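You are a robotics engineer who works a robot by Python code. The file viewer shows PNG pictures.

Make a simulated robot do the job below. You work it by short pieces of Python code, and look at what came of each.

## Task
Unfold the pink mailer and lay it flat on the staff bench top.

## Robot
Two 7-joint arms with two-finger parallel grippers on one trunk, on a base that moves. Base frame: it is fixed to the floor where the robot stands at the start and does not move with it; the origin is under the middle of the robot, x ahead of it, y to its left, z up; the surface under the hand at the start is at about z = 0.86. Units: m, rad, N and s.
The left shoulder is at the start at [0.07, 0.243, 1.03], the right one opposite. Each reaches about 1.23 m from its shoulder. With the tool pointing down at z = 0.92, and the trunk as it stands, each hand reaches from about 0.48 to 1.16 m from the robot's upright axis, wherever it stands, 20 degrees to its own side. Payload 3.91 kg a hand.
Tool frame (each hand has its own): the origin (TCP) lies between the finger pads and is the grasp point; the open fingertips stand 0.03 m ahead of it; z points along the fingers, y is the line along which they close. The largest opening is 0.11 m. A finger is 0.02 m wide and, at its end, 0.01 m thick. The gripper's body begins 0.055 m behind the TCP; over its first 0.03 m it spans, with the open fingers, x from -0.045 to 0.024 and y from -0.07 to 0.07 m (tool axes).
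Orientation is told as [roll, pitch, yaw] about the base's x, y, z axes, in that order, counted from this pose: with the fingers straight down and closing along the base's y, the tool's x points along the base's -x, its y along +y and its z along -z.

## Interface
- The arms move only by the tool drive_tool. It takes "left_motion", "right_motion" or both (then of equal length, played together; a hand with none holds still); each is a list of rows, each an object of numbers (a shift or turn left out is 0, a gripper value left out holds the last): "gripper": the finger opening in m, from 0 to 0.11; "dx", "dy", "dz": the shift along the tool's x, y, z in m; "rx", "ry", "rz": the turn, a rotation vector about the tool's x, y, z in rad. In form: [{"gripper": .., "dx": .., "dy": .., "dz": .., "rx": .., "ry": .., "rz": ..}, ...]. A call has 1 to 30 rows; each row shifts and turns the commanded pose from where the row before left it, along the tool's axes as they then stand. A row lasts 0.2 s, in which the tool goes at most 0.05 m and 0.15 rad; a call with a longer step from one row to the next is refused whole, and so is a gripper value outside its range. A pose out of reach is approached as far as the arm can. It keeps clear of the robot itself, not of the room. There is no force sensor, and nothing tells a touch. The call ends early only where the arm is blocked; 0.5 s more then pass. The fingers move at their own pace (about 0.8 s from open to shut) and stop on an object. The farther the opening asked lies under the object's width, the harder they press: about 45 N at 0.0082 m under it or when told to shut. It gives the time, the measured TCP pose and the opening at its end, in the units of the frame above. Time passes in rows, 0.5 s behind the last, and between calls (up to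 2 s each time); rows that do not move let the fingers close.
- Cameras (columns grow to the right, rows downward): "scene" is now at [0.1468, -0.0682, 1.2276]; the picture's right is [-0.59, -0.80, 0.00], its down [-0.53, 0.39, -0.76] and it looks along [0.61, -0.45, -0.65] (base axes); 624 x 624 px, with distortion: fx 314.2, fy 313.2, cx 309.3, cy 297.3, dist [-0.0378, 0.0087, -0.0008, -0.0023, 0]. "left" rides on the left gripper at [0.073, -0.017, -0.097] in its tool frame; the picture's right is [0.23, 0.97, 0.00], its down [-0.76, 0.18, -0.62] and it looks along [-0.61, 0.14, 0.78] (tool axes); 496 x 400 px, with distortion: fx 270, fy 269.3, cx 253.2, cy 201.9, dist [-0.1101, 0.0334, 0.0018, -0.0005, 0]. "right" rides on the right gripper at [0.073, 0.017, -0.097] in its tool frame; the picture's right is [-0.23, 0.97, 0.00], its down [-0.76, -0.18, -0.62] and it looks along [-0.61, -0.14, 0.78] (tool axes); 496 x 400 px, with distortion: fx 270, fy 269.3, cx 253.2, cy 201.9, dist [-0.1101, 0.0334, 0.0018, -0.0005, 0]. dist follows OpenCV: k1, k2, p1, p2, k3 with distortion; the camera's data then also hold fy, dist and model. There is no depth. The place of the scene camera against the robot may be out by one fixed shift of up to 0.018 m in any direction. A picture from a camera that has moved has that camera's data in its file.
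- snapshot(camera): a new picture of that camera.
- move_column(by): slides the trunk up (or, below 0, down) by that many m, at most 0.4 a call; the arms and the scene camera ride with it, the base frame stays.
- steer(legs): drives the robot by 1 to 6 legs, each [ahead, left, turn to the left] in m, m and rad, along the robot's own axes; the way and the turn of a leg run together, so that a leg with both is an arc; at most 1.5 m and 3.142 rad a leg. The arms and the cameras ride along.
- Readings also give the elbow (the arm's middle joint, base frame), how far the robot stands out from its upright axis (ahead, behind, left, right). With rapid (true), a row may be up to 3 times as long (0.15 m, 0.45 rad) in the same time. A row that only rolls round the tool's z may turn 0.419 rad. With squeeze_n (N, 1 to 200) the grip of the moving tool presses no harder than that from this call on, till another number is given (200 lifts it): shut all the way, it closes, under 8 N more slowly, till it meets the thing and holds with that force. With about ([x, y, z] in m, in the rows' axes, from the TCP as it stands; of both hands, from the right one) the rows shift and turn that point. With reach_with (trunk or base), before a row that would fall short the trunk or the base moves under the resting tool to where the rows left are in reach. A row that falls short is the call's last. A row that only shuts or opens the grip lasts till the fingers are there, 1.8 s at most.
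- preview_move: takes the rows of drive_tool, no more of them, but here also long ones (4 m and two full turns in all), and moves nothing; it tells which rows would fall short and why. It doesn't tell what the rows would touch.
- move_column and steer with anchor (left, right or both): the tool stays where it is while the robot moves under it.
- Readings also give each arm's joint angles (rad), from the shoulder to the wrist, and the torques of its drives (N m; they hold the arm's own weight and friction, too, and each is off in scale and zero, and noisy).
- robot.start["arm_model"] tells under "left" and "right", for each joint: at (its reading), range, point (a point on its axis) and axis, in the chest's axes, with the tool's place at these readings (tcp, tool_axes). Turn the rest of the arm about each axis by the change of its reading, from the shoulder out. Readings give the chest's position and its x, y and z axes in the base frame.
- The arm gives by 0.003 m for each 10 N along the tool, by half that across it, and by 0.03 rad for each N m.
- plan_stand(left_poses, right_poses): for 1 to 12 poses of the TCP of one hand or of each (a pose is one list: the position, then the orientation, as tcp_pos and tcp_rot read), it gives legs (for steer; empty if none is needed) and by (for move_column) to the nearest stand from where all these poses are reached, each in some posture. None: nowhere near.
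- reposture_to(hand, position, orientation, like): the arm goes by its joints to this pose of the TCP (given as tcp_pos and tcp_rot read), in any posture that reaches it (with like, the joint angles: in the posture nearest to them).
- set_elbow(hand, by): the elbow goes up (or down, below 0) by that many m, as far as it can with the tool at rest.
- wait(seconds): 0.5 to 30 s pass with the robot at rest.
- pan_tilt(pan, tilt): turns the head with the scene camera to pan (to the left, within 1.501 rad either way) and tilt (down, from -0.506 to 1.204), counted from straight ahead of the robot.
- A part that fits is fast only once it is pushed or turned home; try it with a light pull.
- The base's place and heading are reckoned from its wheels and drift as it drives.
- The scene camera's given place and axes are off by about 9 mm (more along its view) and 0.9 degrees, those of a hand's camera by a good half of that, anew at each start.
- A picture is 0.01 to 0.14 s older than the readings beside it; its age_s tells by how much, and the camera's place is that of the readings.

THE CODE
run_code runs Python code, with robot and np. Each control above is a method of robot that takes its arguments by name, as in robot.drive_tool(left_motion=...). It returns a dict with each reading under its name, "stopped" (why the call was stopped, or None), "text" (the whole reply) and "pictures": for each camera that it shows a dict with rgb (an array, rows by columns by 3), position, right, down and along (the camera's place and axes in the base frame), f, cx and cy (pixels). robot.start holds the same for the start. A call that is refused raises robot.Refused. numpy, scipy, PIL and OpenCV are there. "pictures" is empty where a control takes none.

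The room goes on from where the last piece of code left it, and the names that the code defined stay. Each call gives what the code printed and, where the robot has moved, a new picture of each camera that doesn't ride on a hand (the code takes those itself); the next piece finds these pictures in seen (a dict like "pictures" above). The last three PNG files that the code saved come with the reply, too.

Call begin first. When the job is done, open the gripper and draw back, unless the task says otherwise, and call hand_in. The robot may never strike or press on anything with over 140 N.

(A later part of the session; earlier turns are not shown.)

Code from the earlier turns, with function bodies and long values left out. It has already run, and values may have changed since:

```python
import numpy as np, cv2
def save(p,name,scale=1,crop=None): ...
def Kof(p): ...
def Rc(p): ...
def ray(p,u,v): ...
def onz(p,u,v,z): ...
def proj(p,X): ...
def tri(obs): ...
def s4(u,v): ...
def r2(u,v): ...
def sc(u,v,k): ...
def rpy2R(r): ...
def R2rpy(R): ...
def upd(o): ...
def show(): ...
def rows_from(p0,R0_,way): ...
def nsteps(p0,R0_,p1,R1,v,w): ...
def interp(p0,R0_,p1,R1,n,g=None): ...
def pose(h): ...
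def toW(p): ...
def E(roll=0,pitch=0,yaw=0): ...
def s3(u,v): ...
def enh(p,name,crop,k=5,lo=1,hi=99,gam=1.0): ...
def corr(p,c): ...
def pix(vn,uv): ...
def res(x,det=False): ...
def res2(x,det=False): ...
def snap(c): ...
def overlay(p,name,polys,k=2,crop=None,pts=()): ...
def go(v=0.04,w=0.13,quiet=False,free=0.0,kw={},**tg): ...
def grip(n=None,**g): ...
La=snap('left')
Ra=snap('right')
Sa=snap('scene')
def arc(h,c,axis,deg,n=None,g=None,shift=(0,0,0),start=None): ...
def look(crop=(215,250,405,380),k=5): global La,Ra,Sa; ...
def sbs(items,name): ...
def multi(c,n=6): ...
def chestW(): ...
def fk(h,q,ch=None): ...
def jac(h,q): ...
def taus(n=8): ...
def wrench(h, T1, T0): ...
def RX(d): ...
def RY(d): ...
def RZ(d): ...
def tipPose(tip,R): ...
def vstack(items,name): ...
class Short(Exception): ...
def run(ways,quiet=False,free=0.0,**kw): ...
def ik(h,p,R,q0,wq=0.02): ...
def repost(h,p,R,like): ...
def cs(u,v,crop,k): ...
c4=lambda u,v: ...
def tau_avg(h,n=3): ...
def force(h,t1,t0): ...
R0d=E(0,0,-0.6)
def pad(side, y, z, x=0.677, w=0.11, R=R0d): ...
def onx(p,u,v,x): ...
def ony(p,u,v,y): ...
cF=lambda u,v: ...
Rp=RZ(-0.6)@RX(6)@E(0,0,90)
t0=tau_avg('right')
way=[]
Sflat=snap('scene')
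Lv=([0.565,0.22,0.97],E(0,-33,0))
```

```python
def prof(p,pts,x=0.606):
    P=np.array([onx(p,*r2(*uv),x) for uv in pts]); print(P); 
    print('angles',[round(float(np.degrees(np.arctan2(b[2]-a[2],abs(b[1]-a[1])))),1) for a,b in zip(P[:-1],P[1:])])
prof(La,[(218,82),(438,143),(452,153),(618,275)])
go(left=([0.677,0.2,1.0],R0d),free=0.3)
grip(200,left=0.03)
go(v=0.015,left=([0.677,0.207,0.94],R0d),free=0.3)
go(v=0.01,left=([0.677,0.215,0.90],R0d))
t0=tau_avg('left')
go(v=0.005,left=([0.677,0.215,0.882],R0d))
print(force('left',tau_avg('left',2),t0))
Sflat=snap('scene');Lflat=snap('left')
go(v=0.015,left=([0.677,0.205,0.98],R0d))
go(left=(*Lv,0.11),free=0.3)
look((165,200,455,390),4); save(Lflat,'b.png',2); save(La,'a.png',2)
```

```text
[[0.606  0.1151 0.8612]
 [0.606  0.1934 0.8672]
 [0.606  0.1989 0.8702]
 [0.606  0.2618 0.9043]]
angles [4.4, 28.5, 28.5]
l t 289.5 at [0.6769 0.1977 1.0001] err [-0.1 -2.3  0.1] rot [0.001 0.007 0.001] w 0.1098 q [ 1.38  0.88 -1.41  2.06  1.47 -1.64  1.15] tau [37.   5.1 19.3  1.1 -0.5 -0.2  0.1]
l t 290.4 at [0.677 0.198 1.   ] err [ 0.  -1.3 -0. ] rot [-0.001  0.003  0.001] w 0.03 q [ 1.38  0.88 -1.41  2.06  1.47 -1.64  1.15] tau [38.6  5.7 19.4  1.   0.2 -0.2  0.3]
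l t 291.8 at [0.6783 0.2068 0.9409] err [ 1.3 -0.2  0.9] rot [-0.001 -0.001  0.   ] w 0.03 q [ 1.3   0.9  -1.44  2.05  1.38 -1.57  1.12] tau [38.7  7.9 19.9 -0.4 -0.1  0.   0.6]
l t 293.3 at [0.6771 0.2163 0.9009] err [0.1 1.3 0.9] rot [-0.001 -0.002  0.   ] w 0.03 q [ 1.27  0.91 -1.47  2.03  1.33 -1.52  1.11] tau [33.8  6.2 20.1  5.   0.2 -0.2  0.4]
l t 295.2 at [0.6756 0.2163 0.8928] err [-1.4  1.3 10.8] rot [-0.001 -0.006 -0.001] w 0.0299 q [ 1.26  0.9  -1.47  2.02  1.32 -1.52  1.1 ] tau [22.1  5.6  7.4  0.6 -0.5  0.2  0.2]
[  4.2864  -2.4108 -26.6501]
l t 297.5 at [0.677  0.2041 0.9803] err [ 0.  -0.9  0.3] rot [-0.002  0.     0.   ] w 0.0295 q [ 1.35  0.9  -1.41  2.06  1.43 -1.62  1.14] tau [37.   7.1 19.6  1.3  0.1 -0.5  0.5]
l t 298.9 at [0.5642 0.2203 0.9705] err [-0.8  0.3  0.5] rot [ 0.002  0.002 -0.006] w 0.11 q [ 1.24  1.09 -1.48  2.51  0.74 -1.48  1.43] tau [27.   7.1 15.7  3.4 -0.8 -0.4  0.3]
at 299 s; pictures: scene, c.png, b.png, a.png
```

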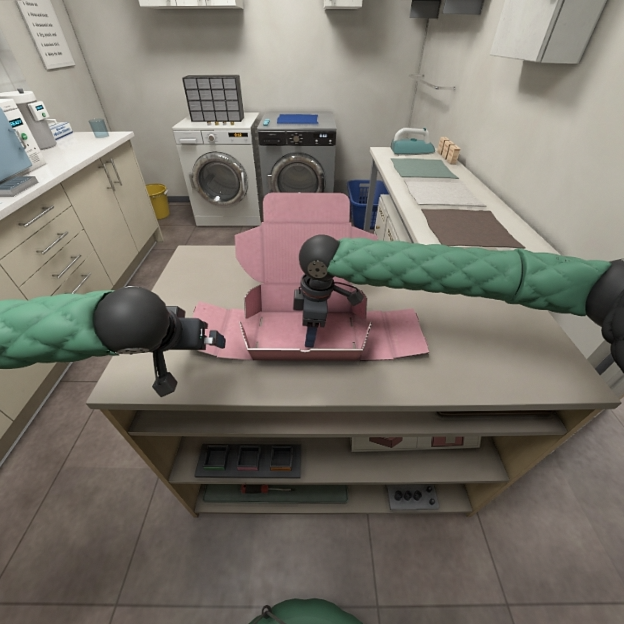

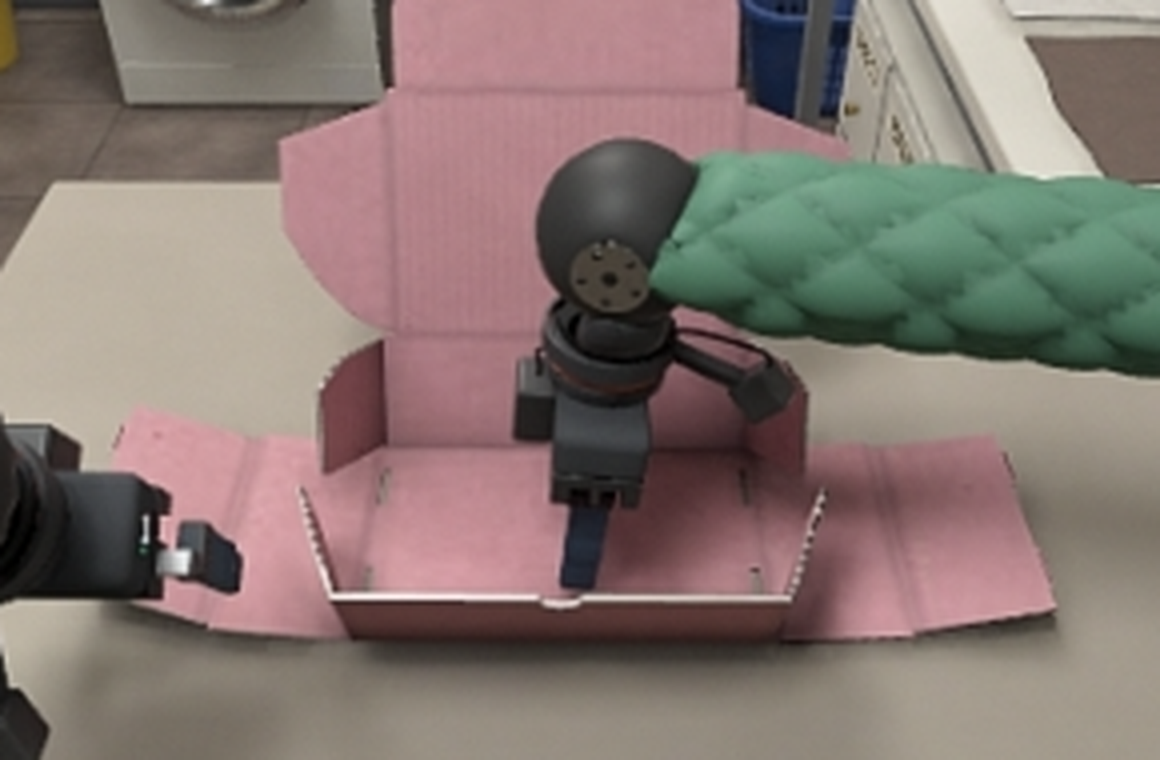

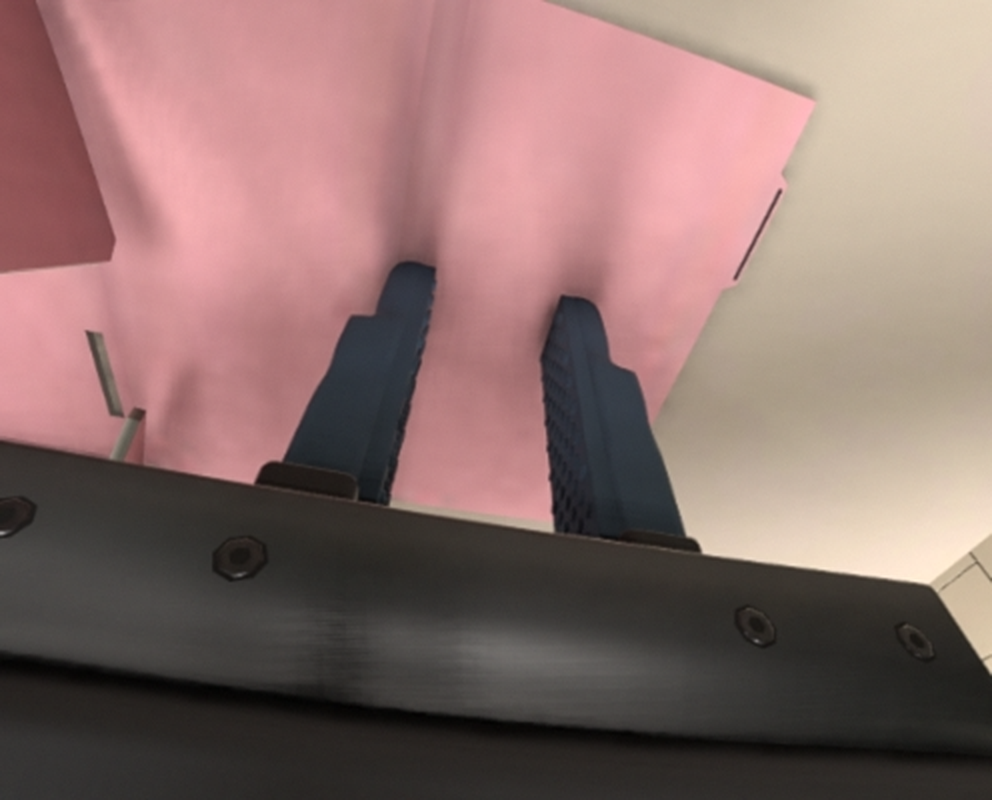

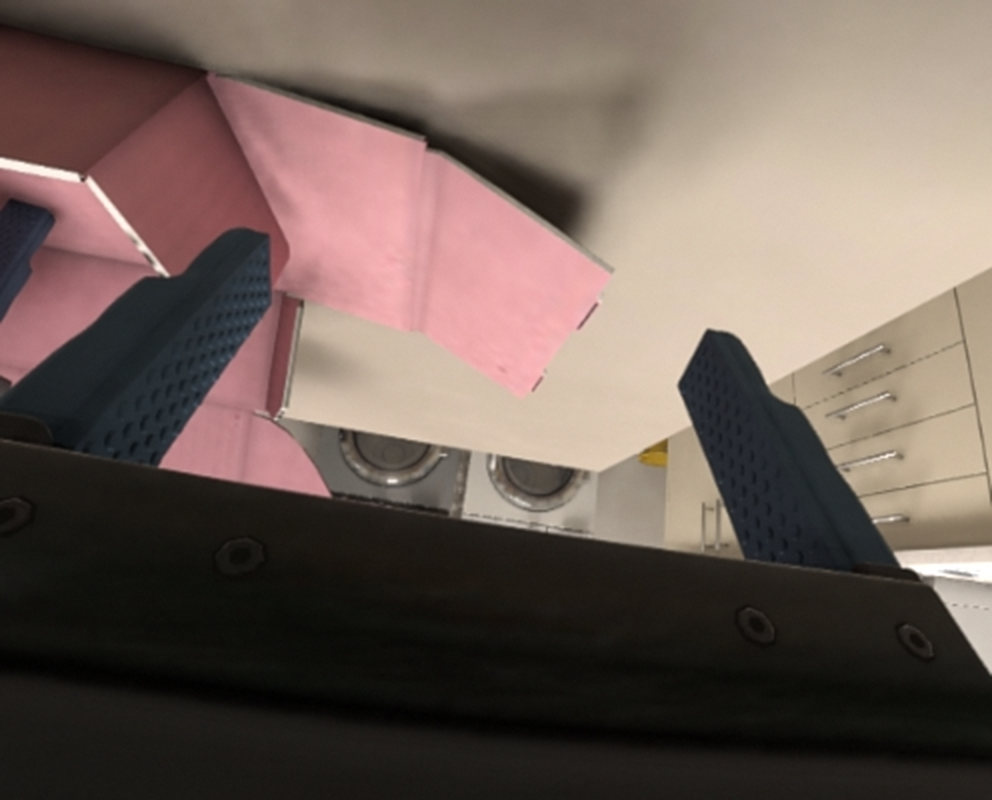

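```python
prof(La,[(208,75),(425,141),(442,153),(611,271)])
go(left=([0.677,0.2,1.0],R0d),free=0.3)
grip(200,left=0.03)
go(v=0.015,left=([0.677,0.209,0.94],R0d),free=0.3)
go(v=0.01,left=([0.677,0.222,0.90],R0d))
t0=tau_avg('left')
go(v=0.005,left=([0.677,0.222,0.887],R0d))
print(force('left',tau_avg('left',2),t0))
upd(robot.wait(seconds=20))
Lflat=snap('left')
go(v=0.015,left=([0.677,0.21,0.98],R0d))
go(left=(*Lv,0.11),free=0.3)
look((165,200,455,390),4); save(Lflat,'b.png',2); save(La,'a.png',2)
```

```text
[[0.606  0.1153 0.8599]
 [0.606  0.1932 0.8695]
 [0.606  0.1998 0.8731]
 [0.606  0.2626 0.9057]]
angles [7.0, 28.7, 27.4]
l t 300.4 at [0.6759 0.2021 0.9997] err [-1.1  2.1 -0.3] rot [-0.002  0.001 -0.001] w 0.11 q [ 1.38  0.89 -1.41  2.06  1.47 -1.64  1.14] tau [35.2  4.1 18.9  1.8 -0.2 -0.3  0.5]
l t 301.5 at [0.6763 0.2018 0.9996] err [-0.3  1.2 -0.3] rot [-0.003 -0.003 -0.003] w 0.0299 q [ 1.38  0.89 -1.4   2.06  1.46 -1.64  1.14] tau [37.5  4.6 19.   1.8  0.1 -0.5  0.5]
l t 302.8 at [0.6769 0.2096 0.9402] err [-0.1  0.6  0.2] rot [-0.004 -0.003 -0.004] w 0.0299 q [ 1.33  0.9  -1.45  2.05  1.39 -1.57  1.12] tau [38.6  6.1 18.5  2.8 -0.3 -0.2  0.5]
l t 304.3 at [0.6781 0.222  0.9012] err [1.1 0.  1.2] rot [-0.004 -0.003 -0.004] w 0.0299 q [ 1.28  0.92 -1.47  2.03  1.34 -1.52  1.09] tau [34.2  7.7 18.   4.  -0.1 -0.2  0.5]
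l t 306.1 at [0.6777 0.2228 0.8939] err [0.7 0.8 6.9] rot [-0.002 -0.005 -0.004] w 0.0299 q [ 1.26  0.92 -1.47  2.03  1.33 -1.52  1.09] tau [27.9  6.3 14.5  1.5 -0.7  0.1  0.2]
[  2.8951  -1.6201 -11.0194]
l t 328.5 at [0.6765 0.2101 0.9808] err [-0.5  0.1  0.8] rot [-0.004 -0.005 -0.004] w 0.0301 q [ 1.37  0.91 -1.42  2.06  1.45 -1.62  1.13] tau [36.8  9.2 18.5  2.  -0.1 -0.5  0.4]
l t 329.9 at [0.5653 0.2204 0.9725] err [0.3 0.4 2.5] rot [ 0.002  0.002 -0.001] w 0.1093 q [ 1.28  1.09 -1.5   2.51  0.76 -1.49  1.44] tau [26.6  8.6 13.   2.7 -0.7 -0.3  0.6]
at 330 s; pictures: scene, c.png, b.png, a.png
```

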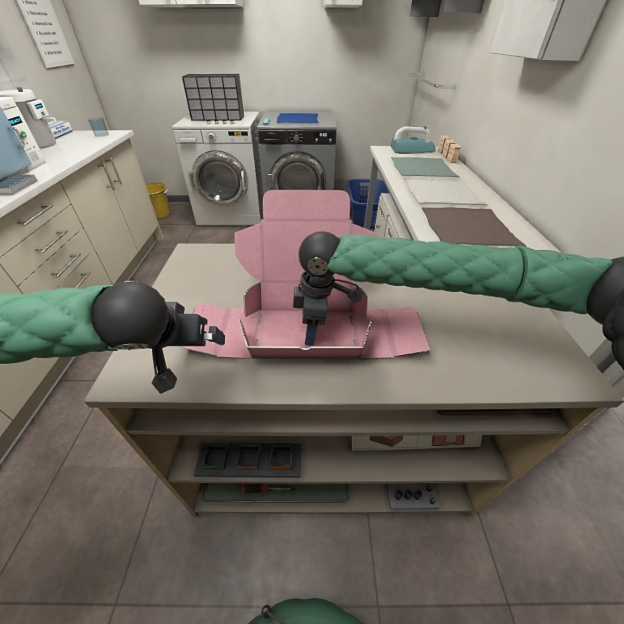

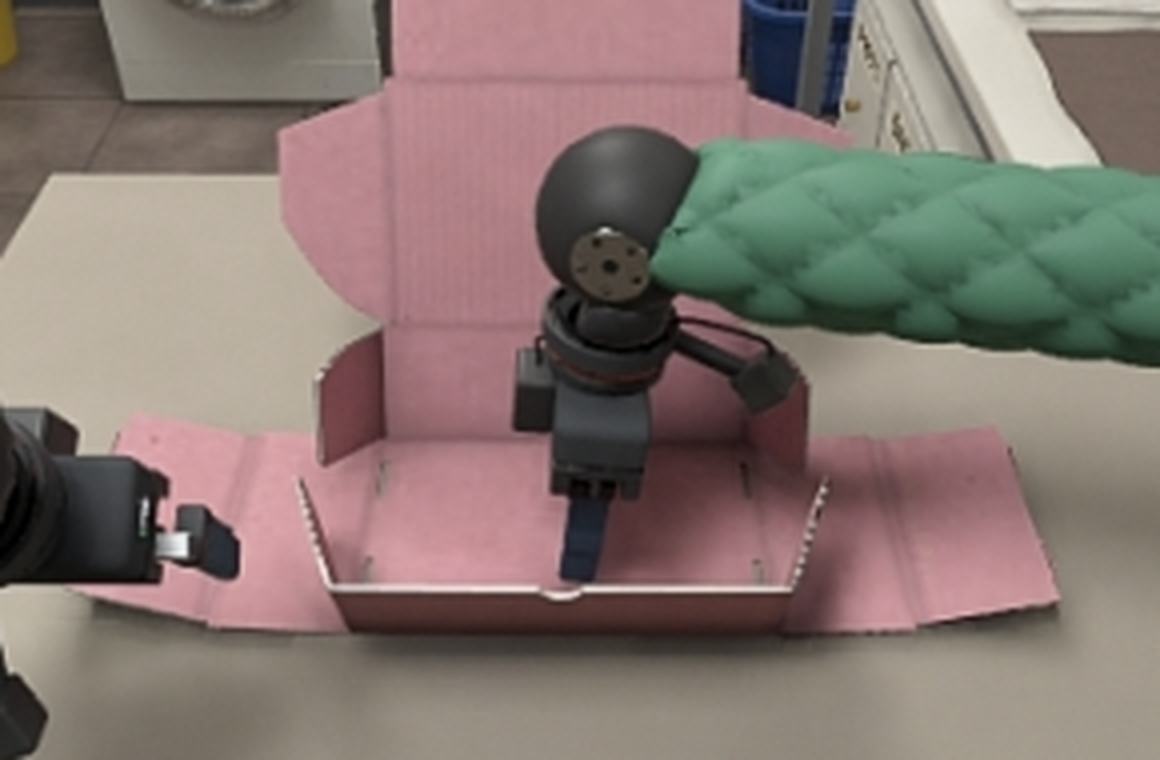

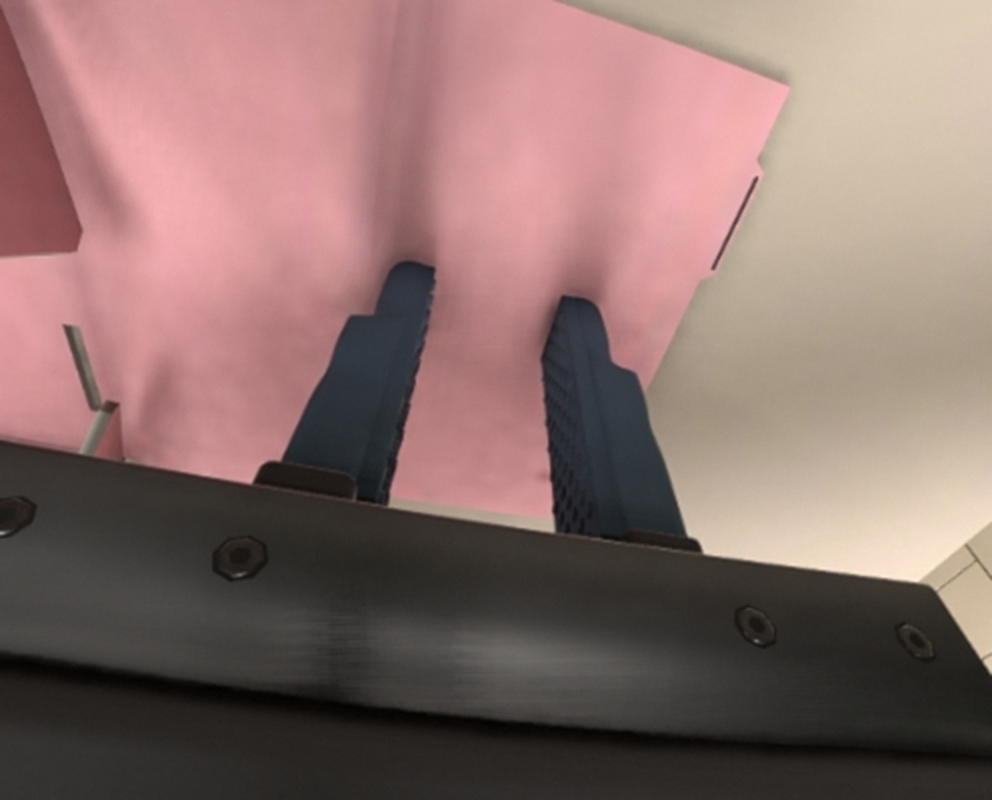

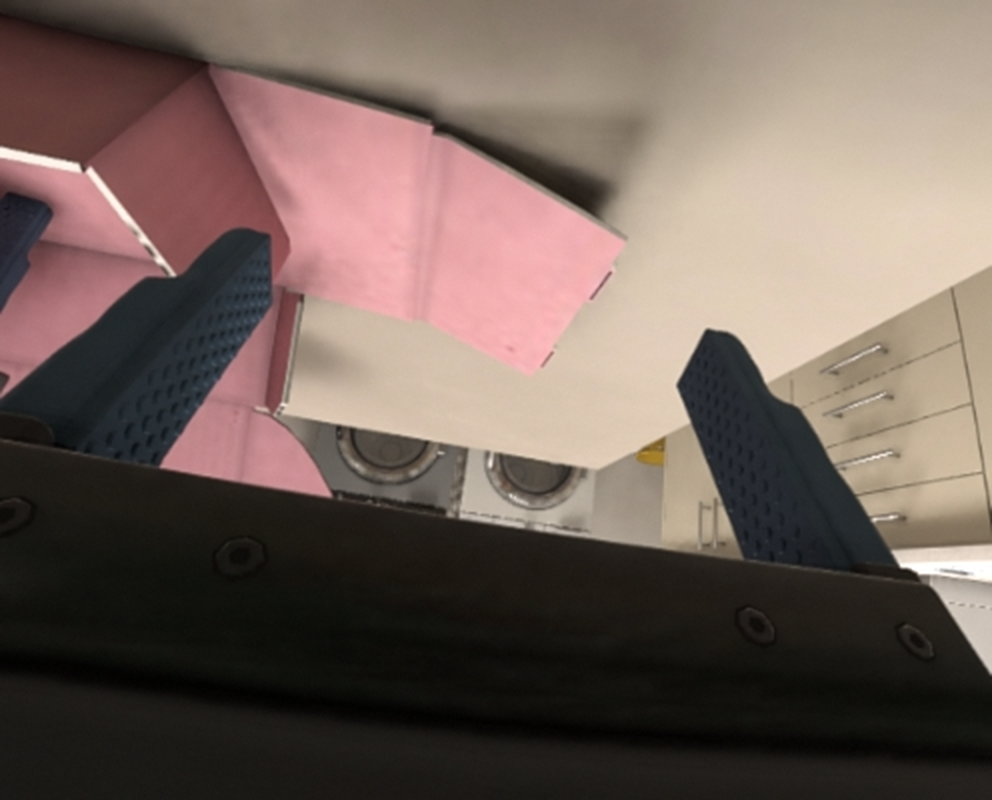

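```python
import time
prof(La,[(210,67),(432,126),(448,137),(625,240)])
go(left=([0.677,0.2,1.0],R0d),free=0.3,quiet=True)
grip(200,left=0.03)
go(v=0.015,left=([0.677,0.212,0.94],R0d),free=0.3,quiet=True)
go(v=0.01,left=([0.677,0.222,0.90],R0d),quiet=True)
go(v=0.005,left=([0.677,0.222,0.887],R0d))
tt=time.time()
for i in range(3): upd(robot.wait(seconds=30))
print('wall',time.time()-tt)
go(v=0.015,left=([0.677,0.21,0.98],R0d),quiet=True)
go(left=(*Lv,0.11),free=0.3)
look((165,200,455,390),4); save(La,'a.png',2)
```

```text
[[0.606  0.1151 0.8596]
 [0.606  0.1932 0.865 ]
 [0.606  0.1994 0.8683]
 [0.606  0.265  0.8941]]
angles [3.9, 27.9, 21.5]
l t 332.3 at [0.6761 0.1997 0.9991] err [-1.2 -0.5 -0.6] rot [0.004 0.002 0.002] w 0.0304 q [ 1.38  0.88 -1.41  2.06  1.46 -1.64  1.15] tau [37.9  4.4 17.5  2.4 -0.2 -0.5  0.6]
l t 335.9 at [0.6772 0.2215 0.8928] err [ 0.2 -0.5  5.8] rot [ 0.001 -0.004  0.002] w 0.0304 q [ 1.26  0.91 -1.47  2.03  1.32 -1.52  1.1 ] tau [28.1  5.3 12.9  0.2 -0.5  0.6  0.4]
wall 161.82764506340027
l t 429.2 at [0.5644 0.2225 0.9688] err [-0.6  2.5 -1.2] rot [-0.002 -0.004 -0.005] w 0.1097 q [ 1.22  1.09 -1.48  2.51  0.72 -1.48  1.43] tau [24.8  8.5 13.8  2.7 -1.  -0.2  0.3]
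at 429 s; pictures: scene, b.png, c.png, a.png
```

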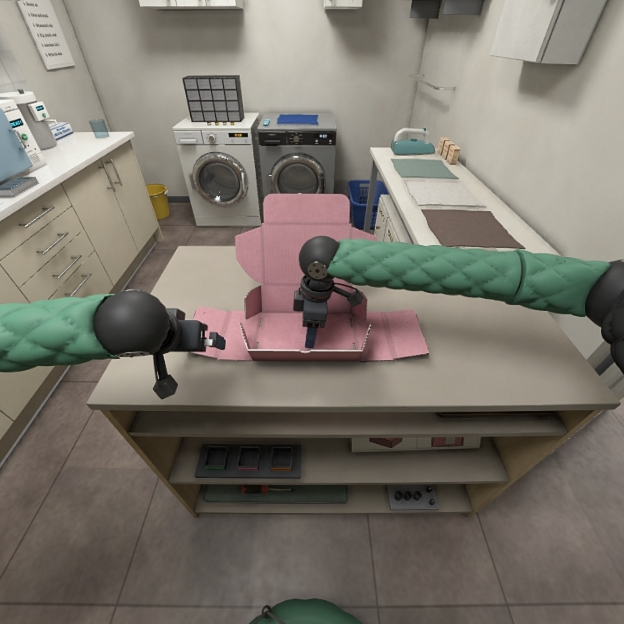

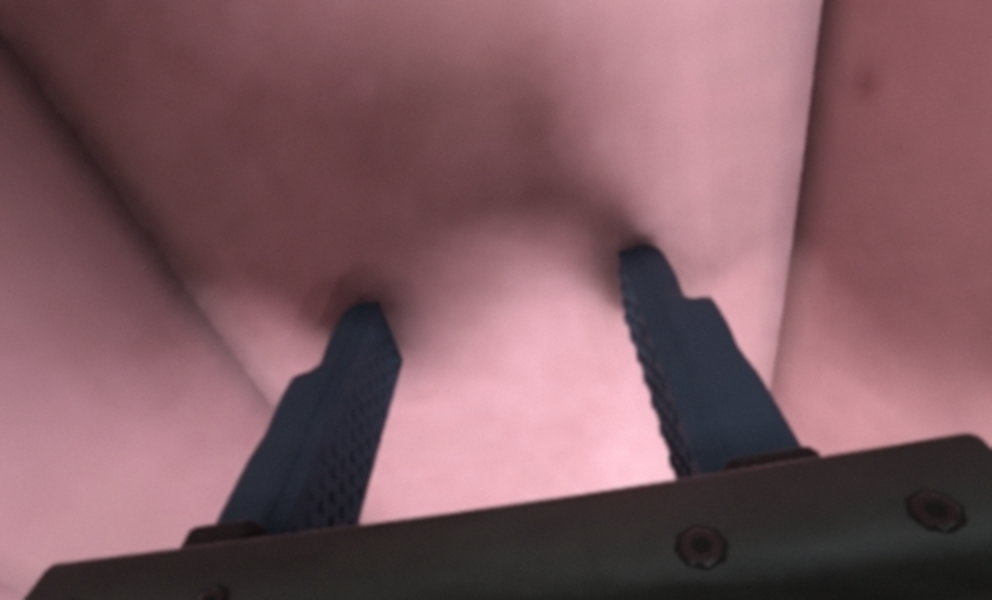

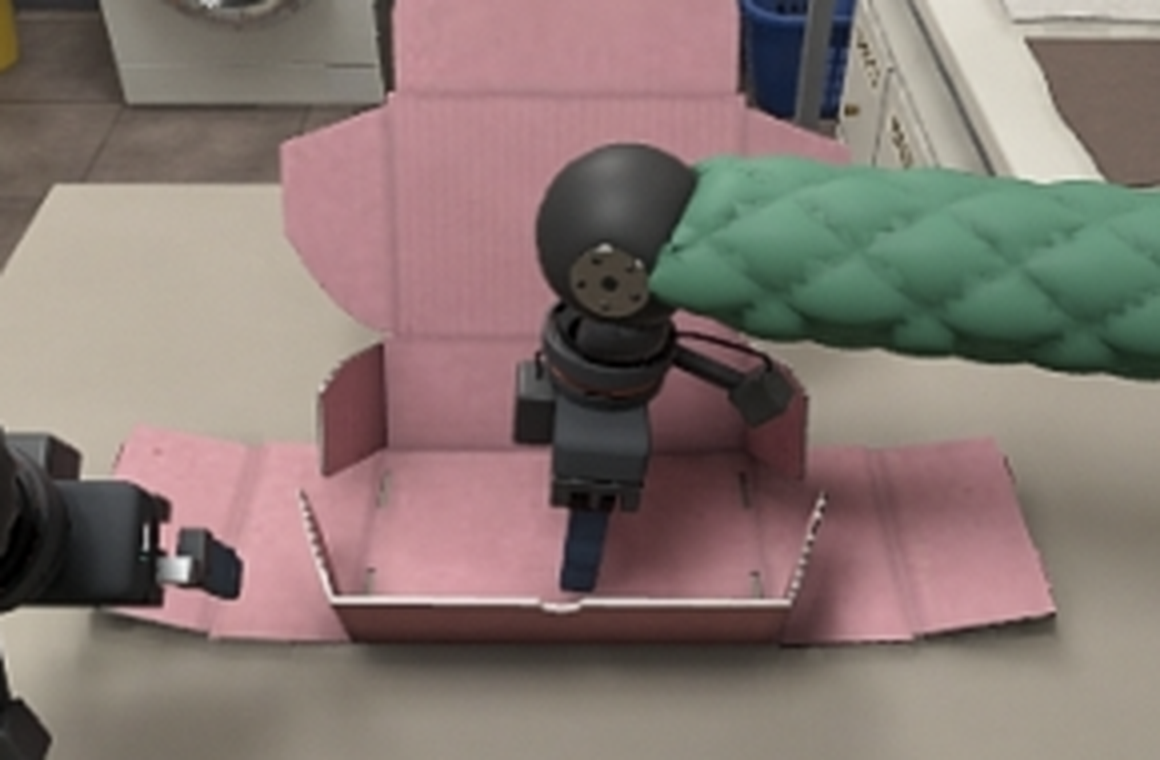

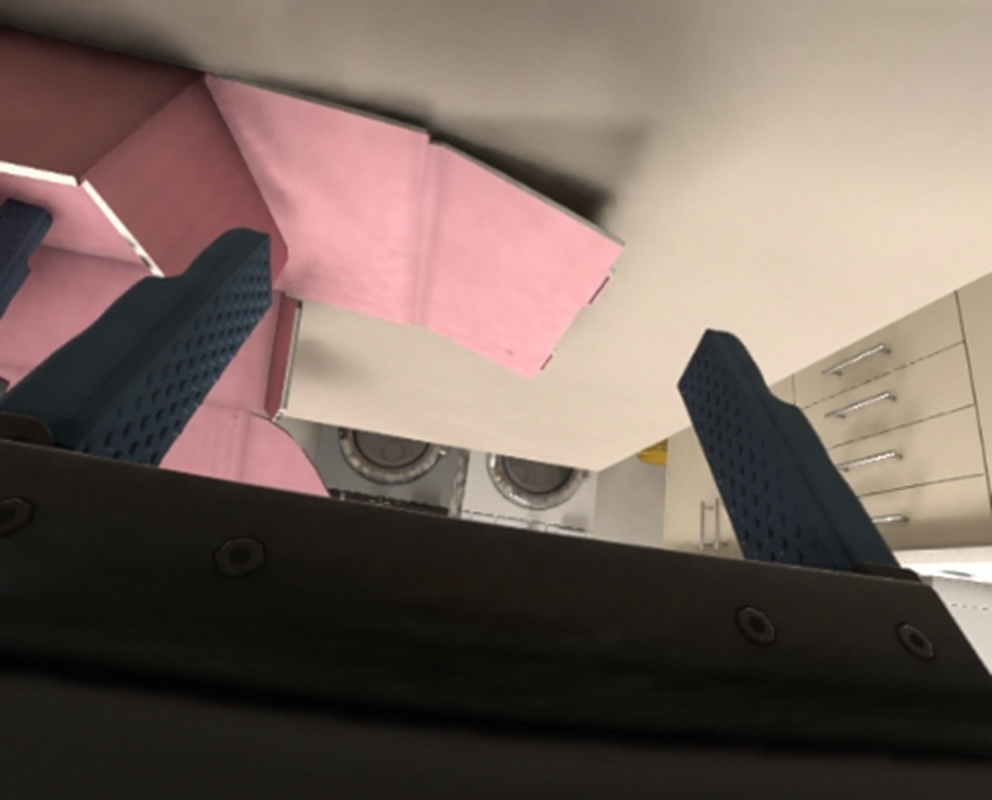

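```python
prof(La,[(206,76),(428,135),(445,146),(622,245)])
go(left=([0.66,0.23,1.0],RX(-25)@E(0,0,-90)),free=0.3)
Lb=snap('left')
go(left=([0.64,0.15,1.05],E(0,-15,0)),free=0.3)
Lc=snap('left'); Sa=snap('scene')
save(Lb,'a.png',2);save(Lc,'b.png',2)
```

```text
[[0.606  0.1153 0.8606]
 [0.606  0.1938 0.8662]
 [0.606  0.2004 0.8693]
 [0.606  0.2661 0.8935]]
angles [4.1, 25.8, 20.2]
l t 432.2 at [0.6602 0.2308 0.9999] err [ 0.2  0.8 -0.1] rot [-0.002  0.003 -0.   ] w 0.1097 q [ 1.38  1.09 -1.47  2.09  1.71 -1.2  -0.63] tau [32.2  4.3 18.   2.4  0.3  0.1  0.5]
l t 435.2 at [0.6412 0.1501 1.0504] err [1.2 0.1 0.4] rot [-0.002 -0.     0.003] w 0.1097 q [ 1.52  0.86 -1.49  2.24  1.3  -1.57  1.37] tau [35.6  1.9 18.   0.8 -0.6 -0.   0.4]
at 435 s; pictures: scene, a.png, b.png
```

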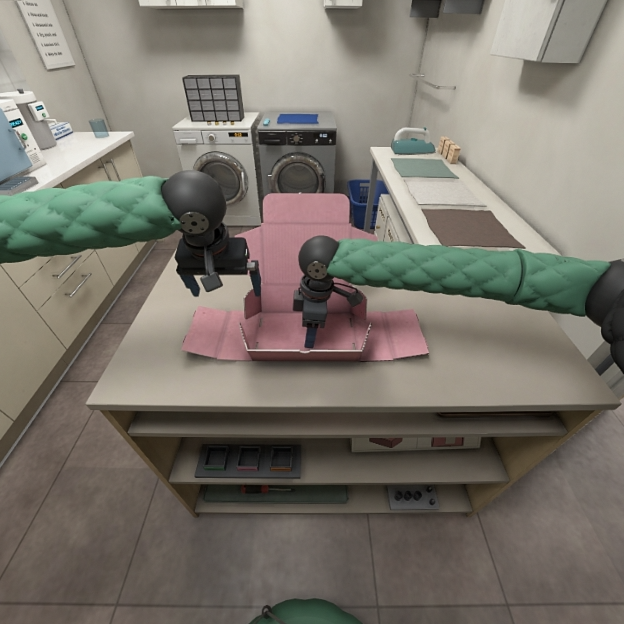

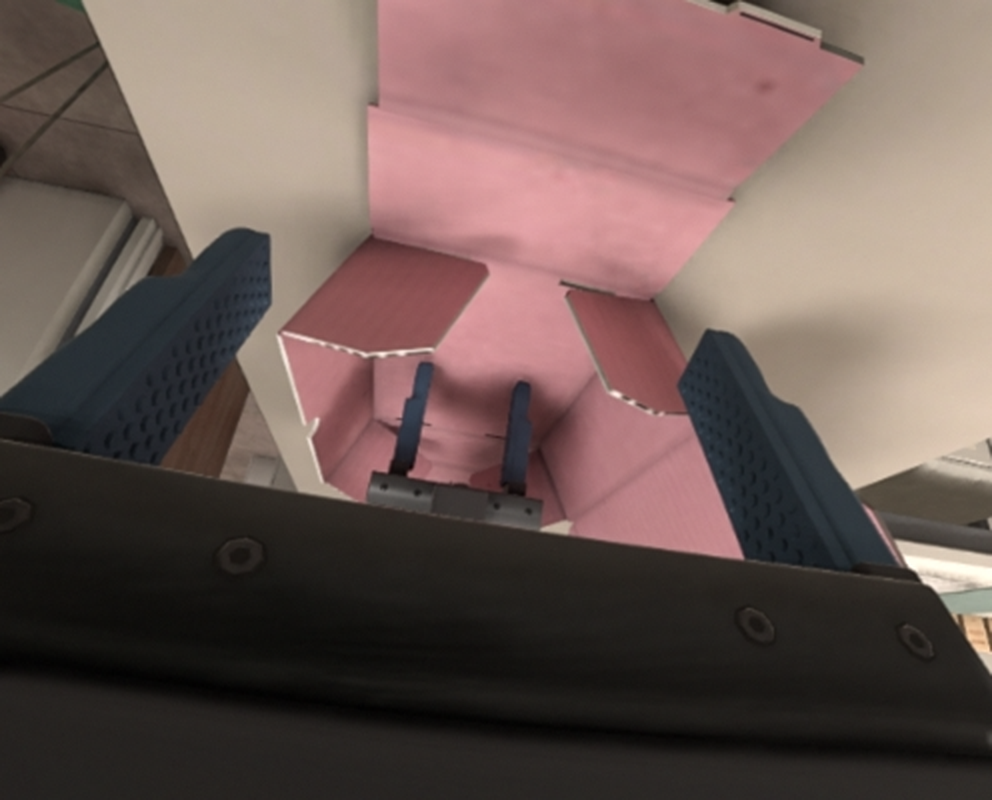

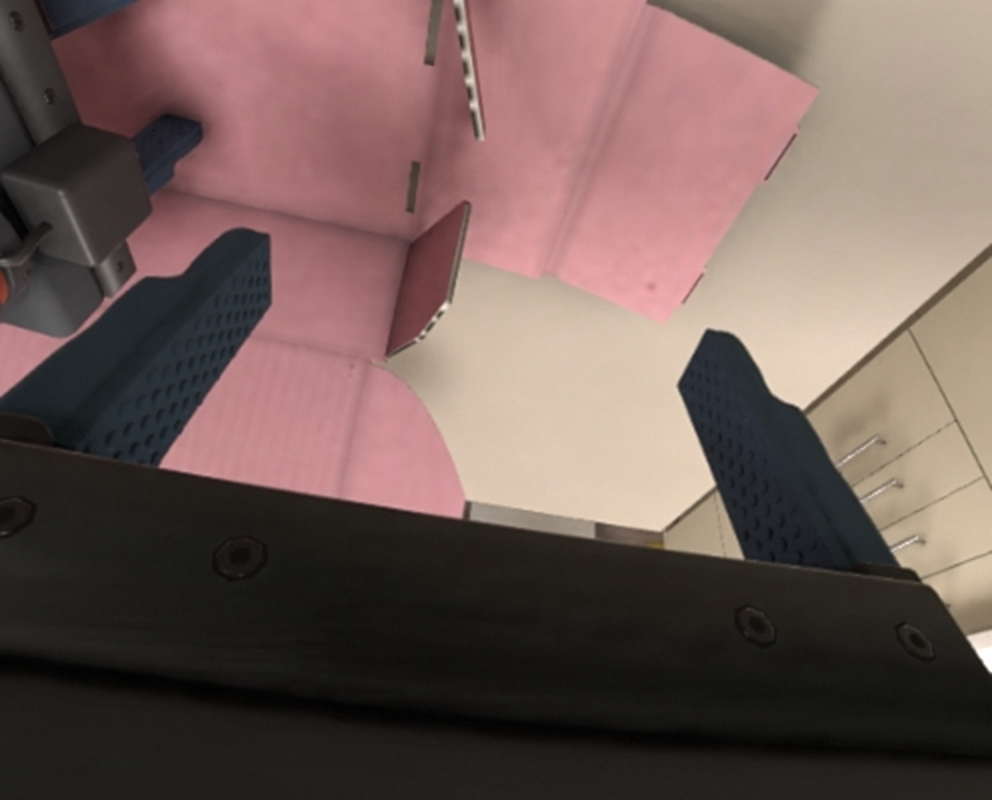

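```python
for n,a,b in [('BL root bot',(655,298),(412,242)),('BL far bot',(567,293),(468,203)),('BL far top',(610,392),(450,303)),('BL mid top',(657,412),(420,339)),('FL far top',(434,349),(482,139)),('O back',(734,200),(541,278)),('I back',(863,63),(665,322))]:
    print(n,tri([(Lb,*r2(*a)),(Lc,*r2(*b))]))
print('BL root top',ony(Lc,*r2(388,357),0.111))
print('FL root top',ony(Lb,*r2(282,334),0.114),'bot',ony(Lb,*r2(373,237),0.114),'far bot',ony(Lb,*r2(487,268),0.135))
c5=lambda u,v: cs(u,v,(165,200),4)
print('wing tip',ony(Sa,236,236.5,0.168),'lid top',ony(Sa,272,194,0.09))
```

```text
BL root bot (array([0.7568, 0.113 , 0.864 ]), [array([-0.2, -0.3]), array([-0.1,  0.3])])
BL far bot (array([0.7002, 0.1406, 0.8973]), [array([-0., -0.]), array([0., 0.])])
BL far top (array([0.7212, 0.1415, 0.9443]), [array([-0.1, -0.1]), array([-0. ,  0.1])])
BL mid top (array([0.748 , 0.1308, 0.944 ]), [array([0.4, 0.5]), array([ 0.2, -0.6])])
FL far top (array([0.6462, 0.141 , 0.9397]), [array([-0.6, -0.6]), array([-0.5,  1. ])])
O back (array([0.7566, 0.1911, 0.8701]), [array([0.3, 0.3]), array([ 0.1, -0.3])])
I back (array([0.7505, 0.2646, 0.8916]), [array([-0.2, -0.3]), array([-0.1,  0.1])])
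BL root top [0.8098 0.111  0.9089]
FL root top [0.579  0.114  0.9311] bot [0.6051 0.114  0.866 ] far bot [0.6631 0.135  0.8883]
wing tip [0.8599 0.168  1.0235] lid top [1.03   0.09   1.0602]
at 435 s; pictures: none, as the robot has not moved
```

```python
def ear_frame(side,fb,tilt,H):
    t=np.radians(tilt); u=np.array([fb*np.sin(t),0,np.cos(t)]); n=np.array([-fb*np.cos(t),0,np.sin(t)]); y=np.array([0,side,0.])
    return np.array(H,float),u,n,y
def ear_pose(fr,phi,R,s=0.036,r=0.05,gap=0.0):
    H,u,n,y=fr; f=np.radians(phi); d=n*np.cos(f)+y*np.sin(f); m=-n*np.sin(f)+y*np.cos(f)
    off=0.009*abs(R[:,0]@m)+0.009*abs(R[:,1]@m)+0.0013+gap
    return tipPose(H+u*s+d*r-m*off,R)
frFL=ear_frame(1,-1,22,[0.605,0.1135,0.864])
print([ear_pose(frFL,p,R0d)[0] for p in(10,24,60,90,105)])
p0=ear_pose(frFL,24,R0d,gap=0.008)
go(left=(p0[0]+[0,0,0.07],R0d,0.0),free=0.3)
grip(200,left=0.0)
go(v=0.02,left=p0,free=0.3)
run({'left':[ear_pose(frFL,p,R0d) for p in np.linspace(24,90,12)]})
look((165,200,455,390),4)
```

```text
[array([0.6391, 0.1107, 0.9466]), array([0.6388, 0.122 , 0.9465]), array([0.6251, 0.1503, 0.941 ]), array([0.6005, 0.1635, 0.931 ]), array([0.59  , 0.1648, 0.9268])]
l t 436.5 at [0.6423 0.1134 1.0175] err [ 0.5 -1.2 -0.2] rot [-0.001  0.003 -0.004] w 0.0 q [ 1.47  0.76 -1.49  2.11  1.51 -1.61  1.33] tau [38.6  1.7 18.4  1.3 -0.2 -0.4  0.5]
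l t 436.8 at [0.6423 0.1133 1.0175] err [ 0.4 -1.  -0.1] rot [-0.001  0.002 -0.002] w 0.0 q [ 1.47  0.76 -1.49  2.11  1.51 -1.61  1.33] tau [39.4  3.5 18.2  2.3 -0.1 -0.2  0.3]
l t 438.1 at [0.6426 0.1153 0.9495] err [0.9 0.7 1.8] rot [-0.001  0.003 -0.004] w 0.0 q [ 1.38  0.76 -1.55  2.1   1.4  -1.55  1.32] tau [38.4  4.5 18.5  2.  -0.1 -0.1  0.2]
l t 440.8 at [0.602  0.1645 0.9302] err [ 1.4  1.  -0.8] rot [-0.001  0.001 -0.004] w 0.0 q [ 1.34  0.88 -1.56  2.2   1.35 -1.53  1.31] tau [32.4  5.7 18.4  1.1 -0.  -0.1  0.3]
at 441 s; pictures: scene, a.png, b.png, c.png
```

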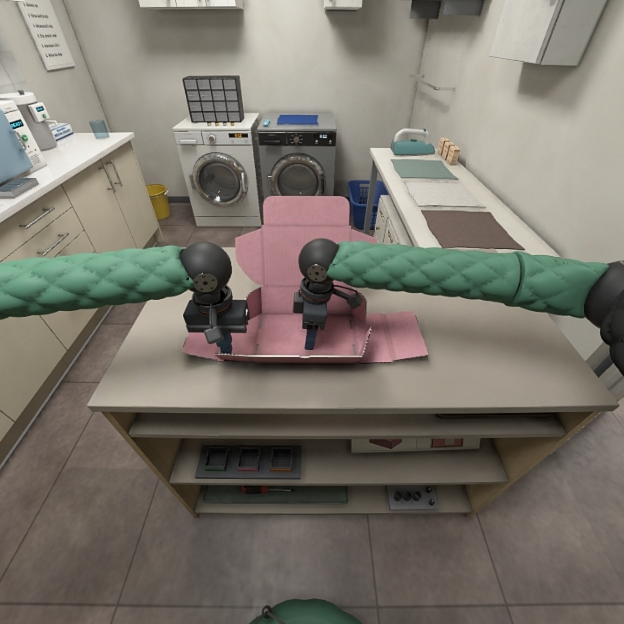

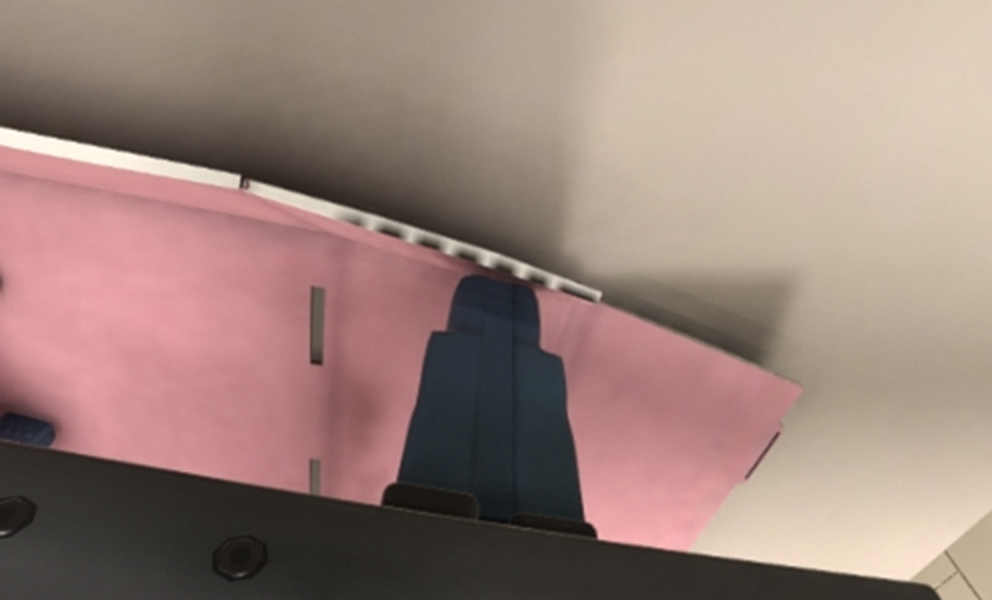

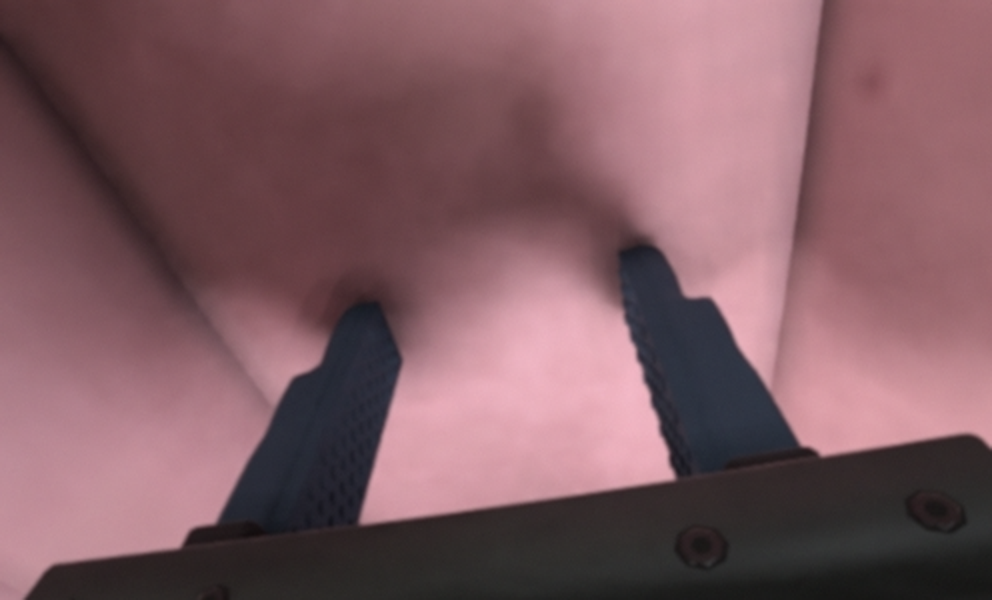

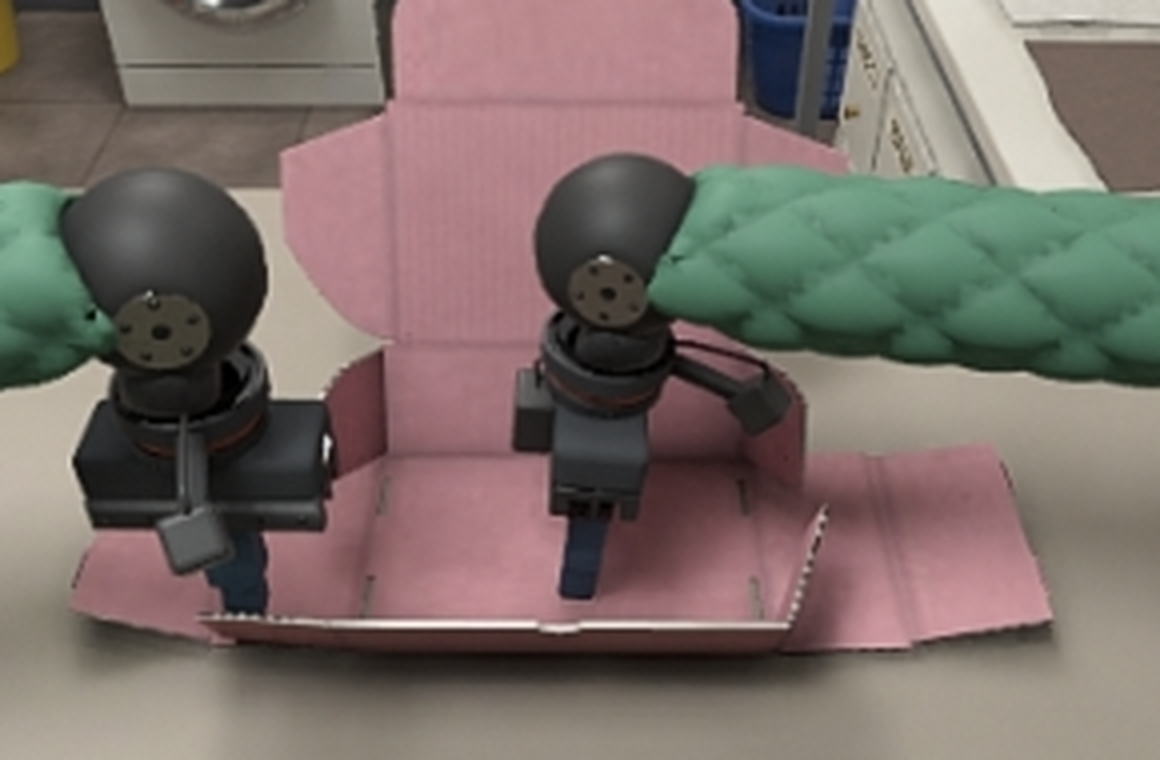

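```python
run({'left':[ear_pose(frFL,p,R0d) for p in np.linspace(94,112,5)]})
upd(robot.wait(seconds=3))
L_over=snap('left')
run({'left':[ear_pose(frFL,p,R0d) for p in np.linspace(106,60,6)]})
go(left=([0.612,0.14,0.96],None))
look((165,200,455,390),4); save(L_over,'b.png',2,(0,0,496,300))
```

```text
l t 442.2 at [0.5851 0.164  0.9262] err [ 0.3 -0.6  1.5] rot [-0.001  0.001 -0.003] w 0.0 q [ 1.34  0.89 -1.57  2.23  1.34 -1.52  1.33] tau [30.8  6.8 16.2  1.8  0.4 -0.   0.4]
l t 446.8 at [0.6246 0.1495 0.9409] err [-0.6 -0.8 -0.1] rot [ 0.     0.003 -0.004] w 0.0 q [ 1.36  0.83 -1.54  2.14  1.37 -1.54  1.29] tau [35.3  4.6 19.7  3.7 -0.4 -0.   0.2]
l t 447.4 at [0.6116 0.1392 0.9607] err [-0.4 -0.8  0.7] rot [ 0.     0.001 -0.003] w 0.0 q [ 1.37  0.83 -1.52  2.18  1.4  -1.57  1.33] tau [34.2  3.3 18.1  2.4 -0.1 -0.3  0.4]
at 447 s; pictures: scene, a.png, c.png, b.png
```

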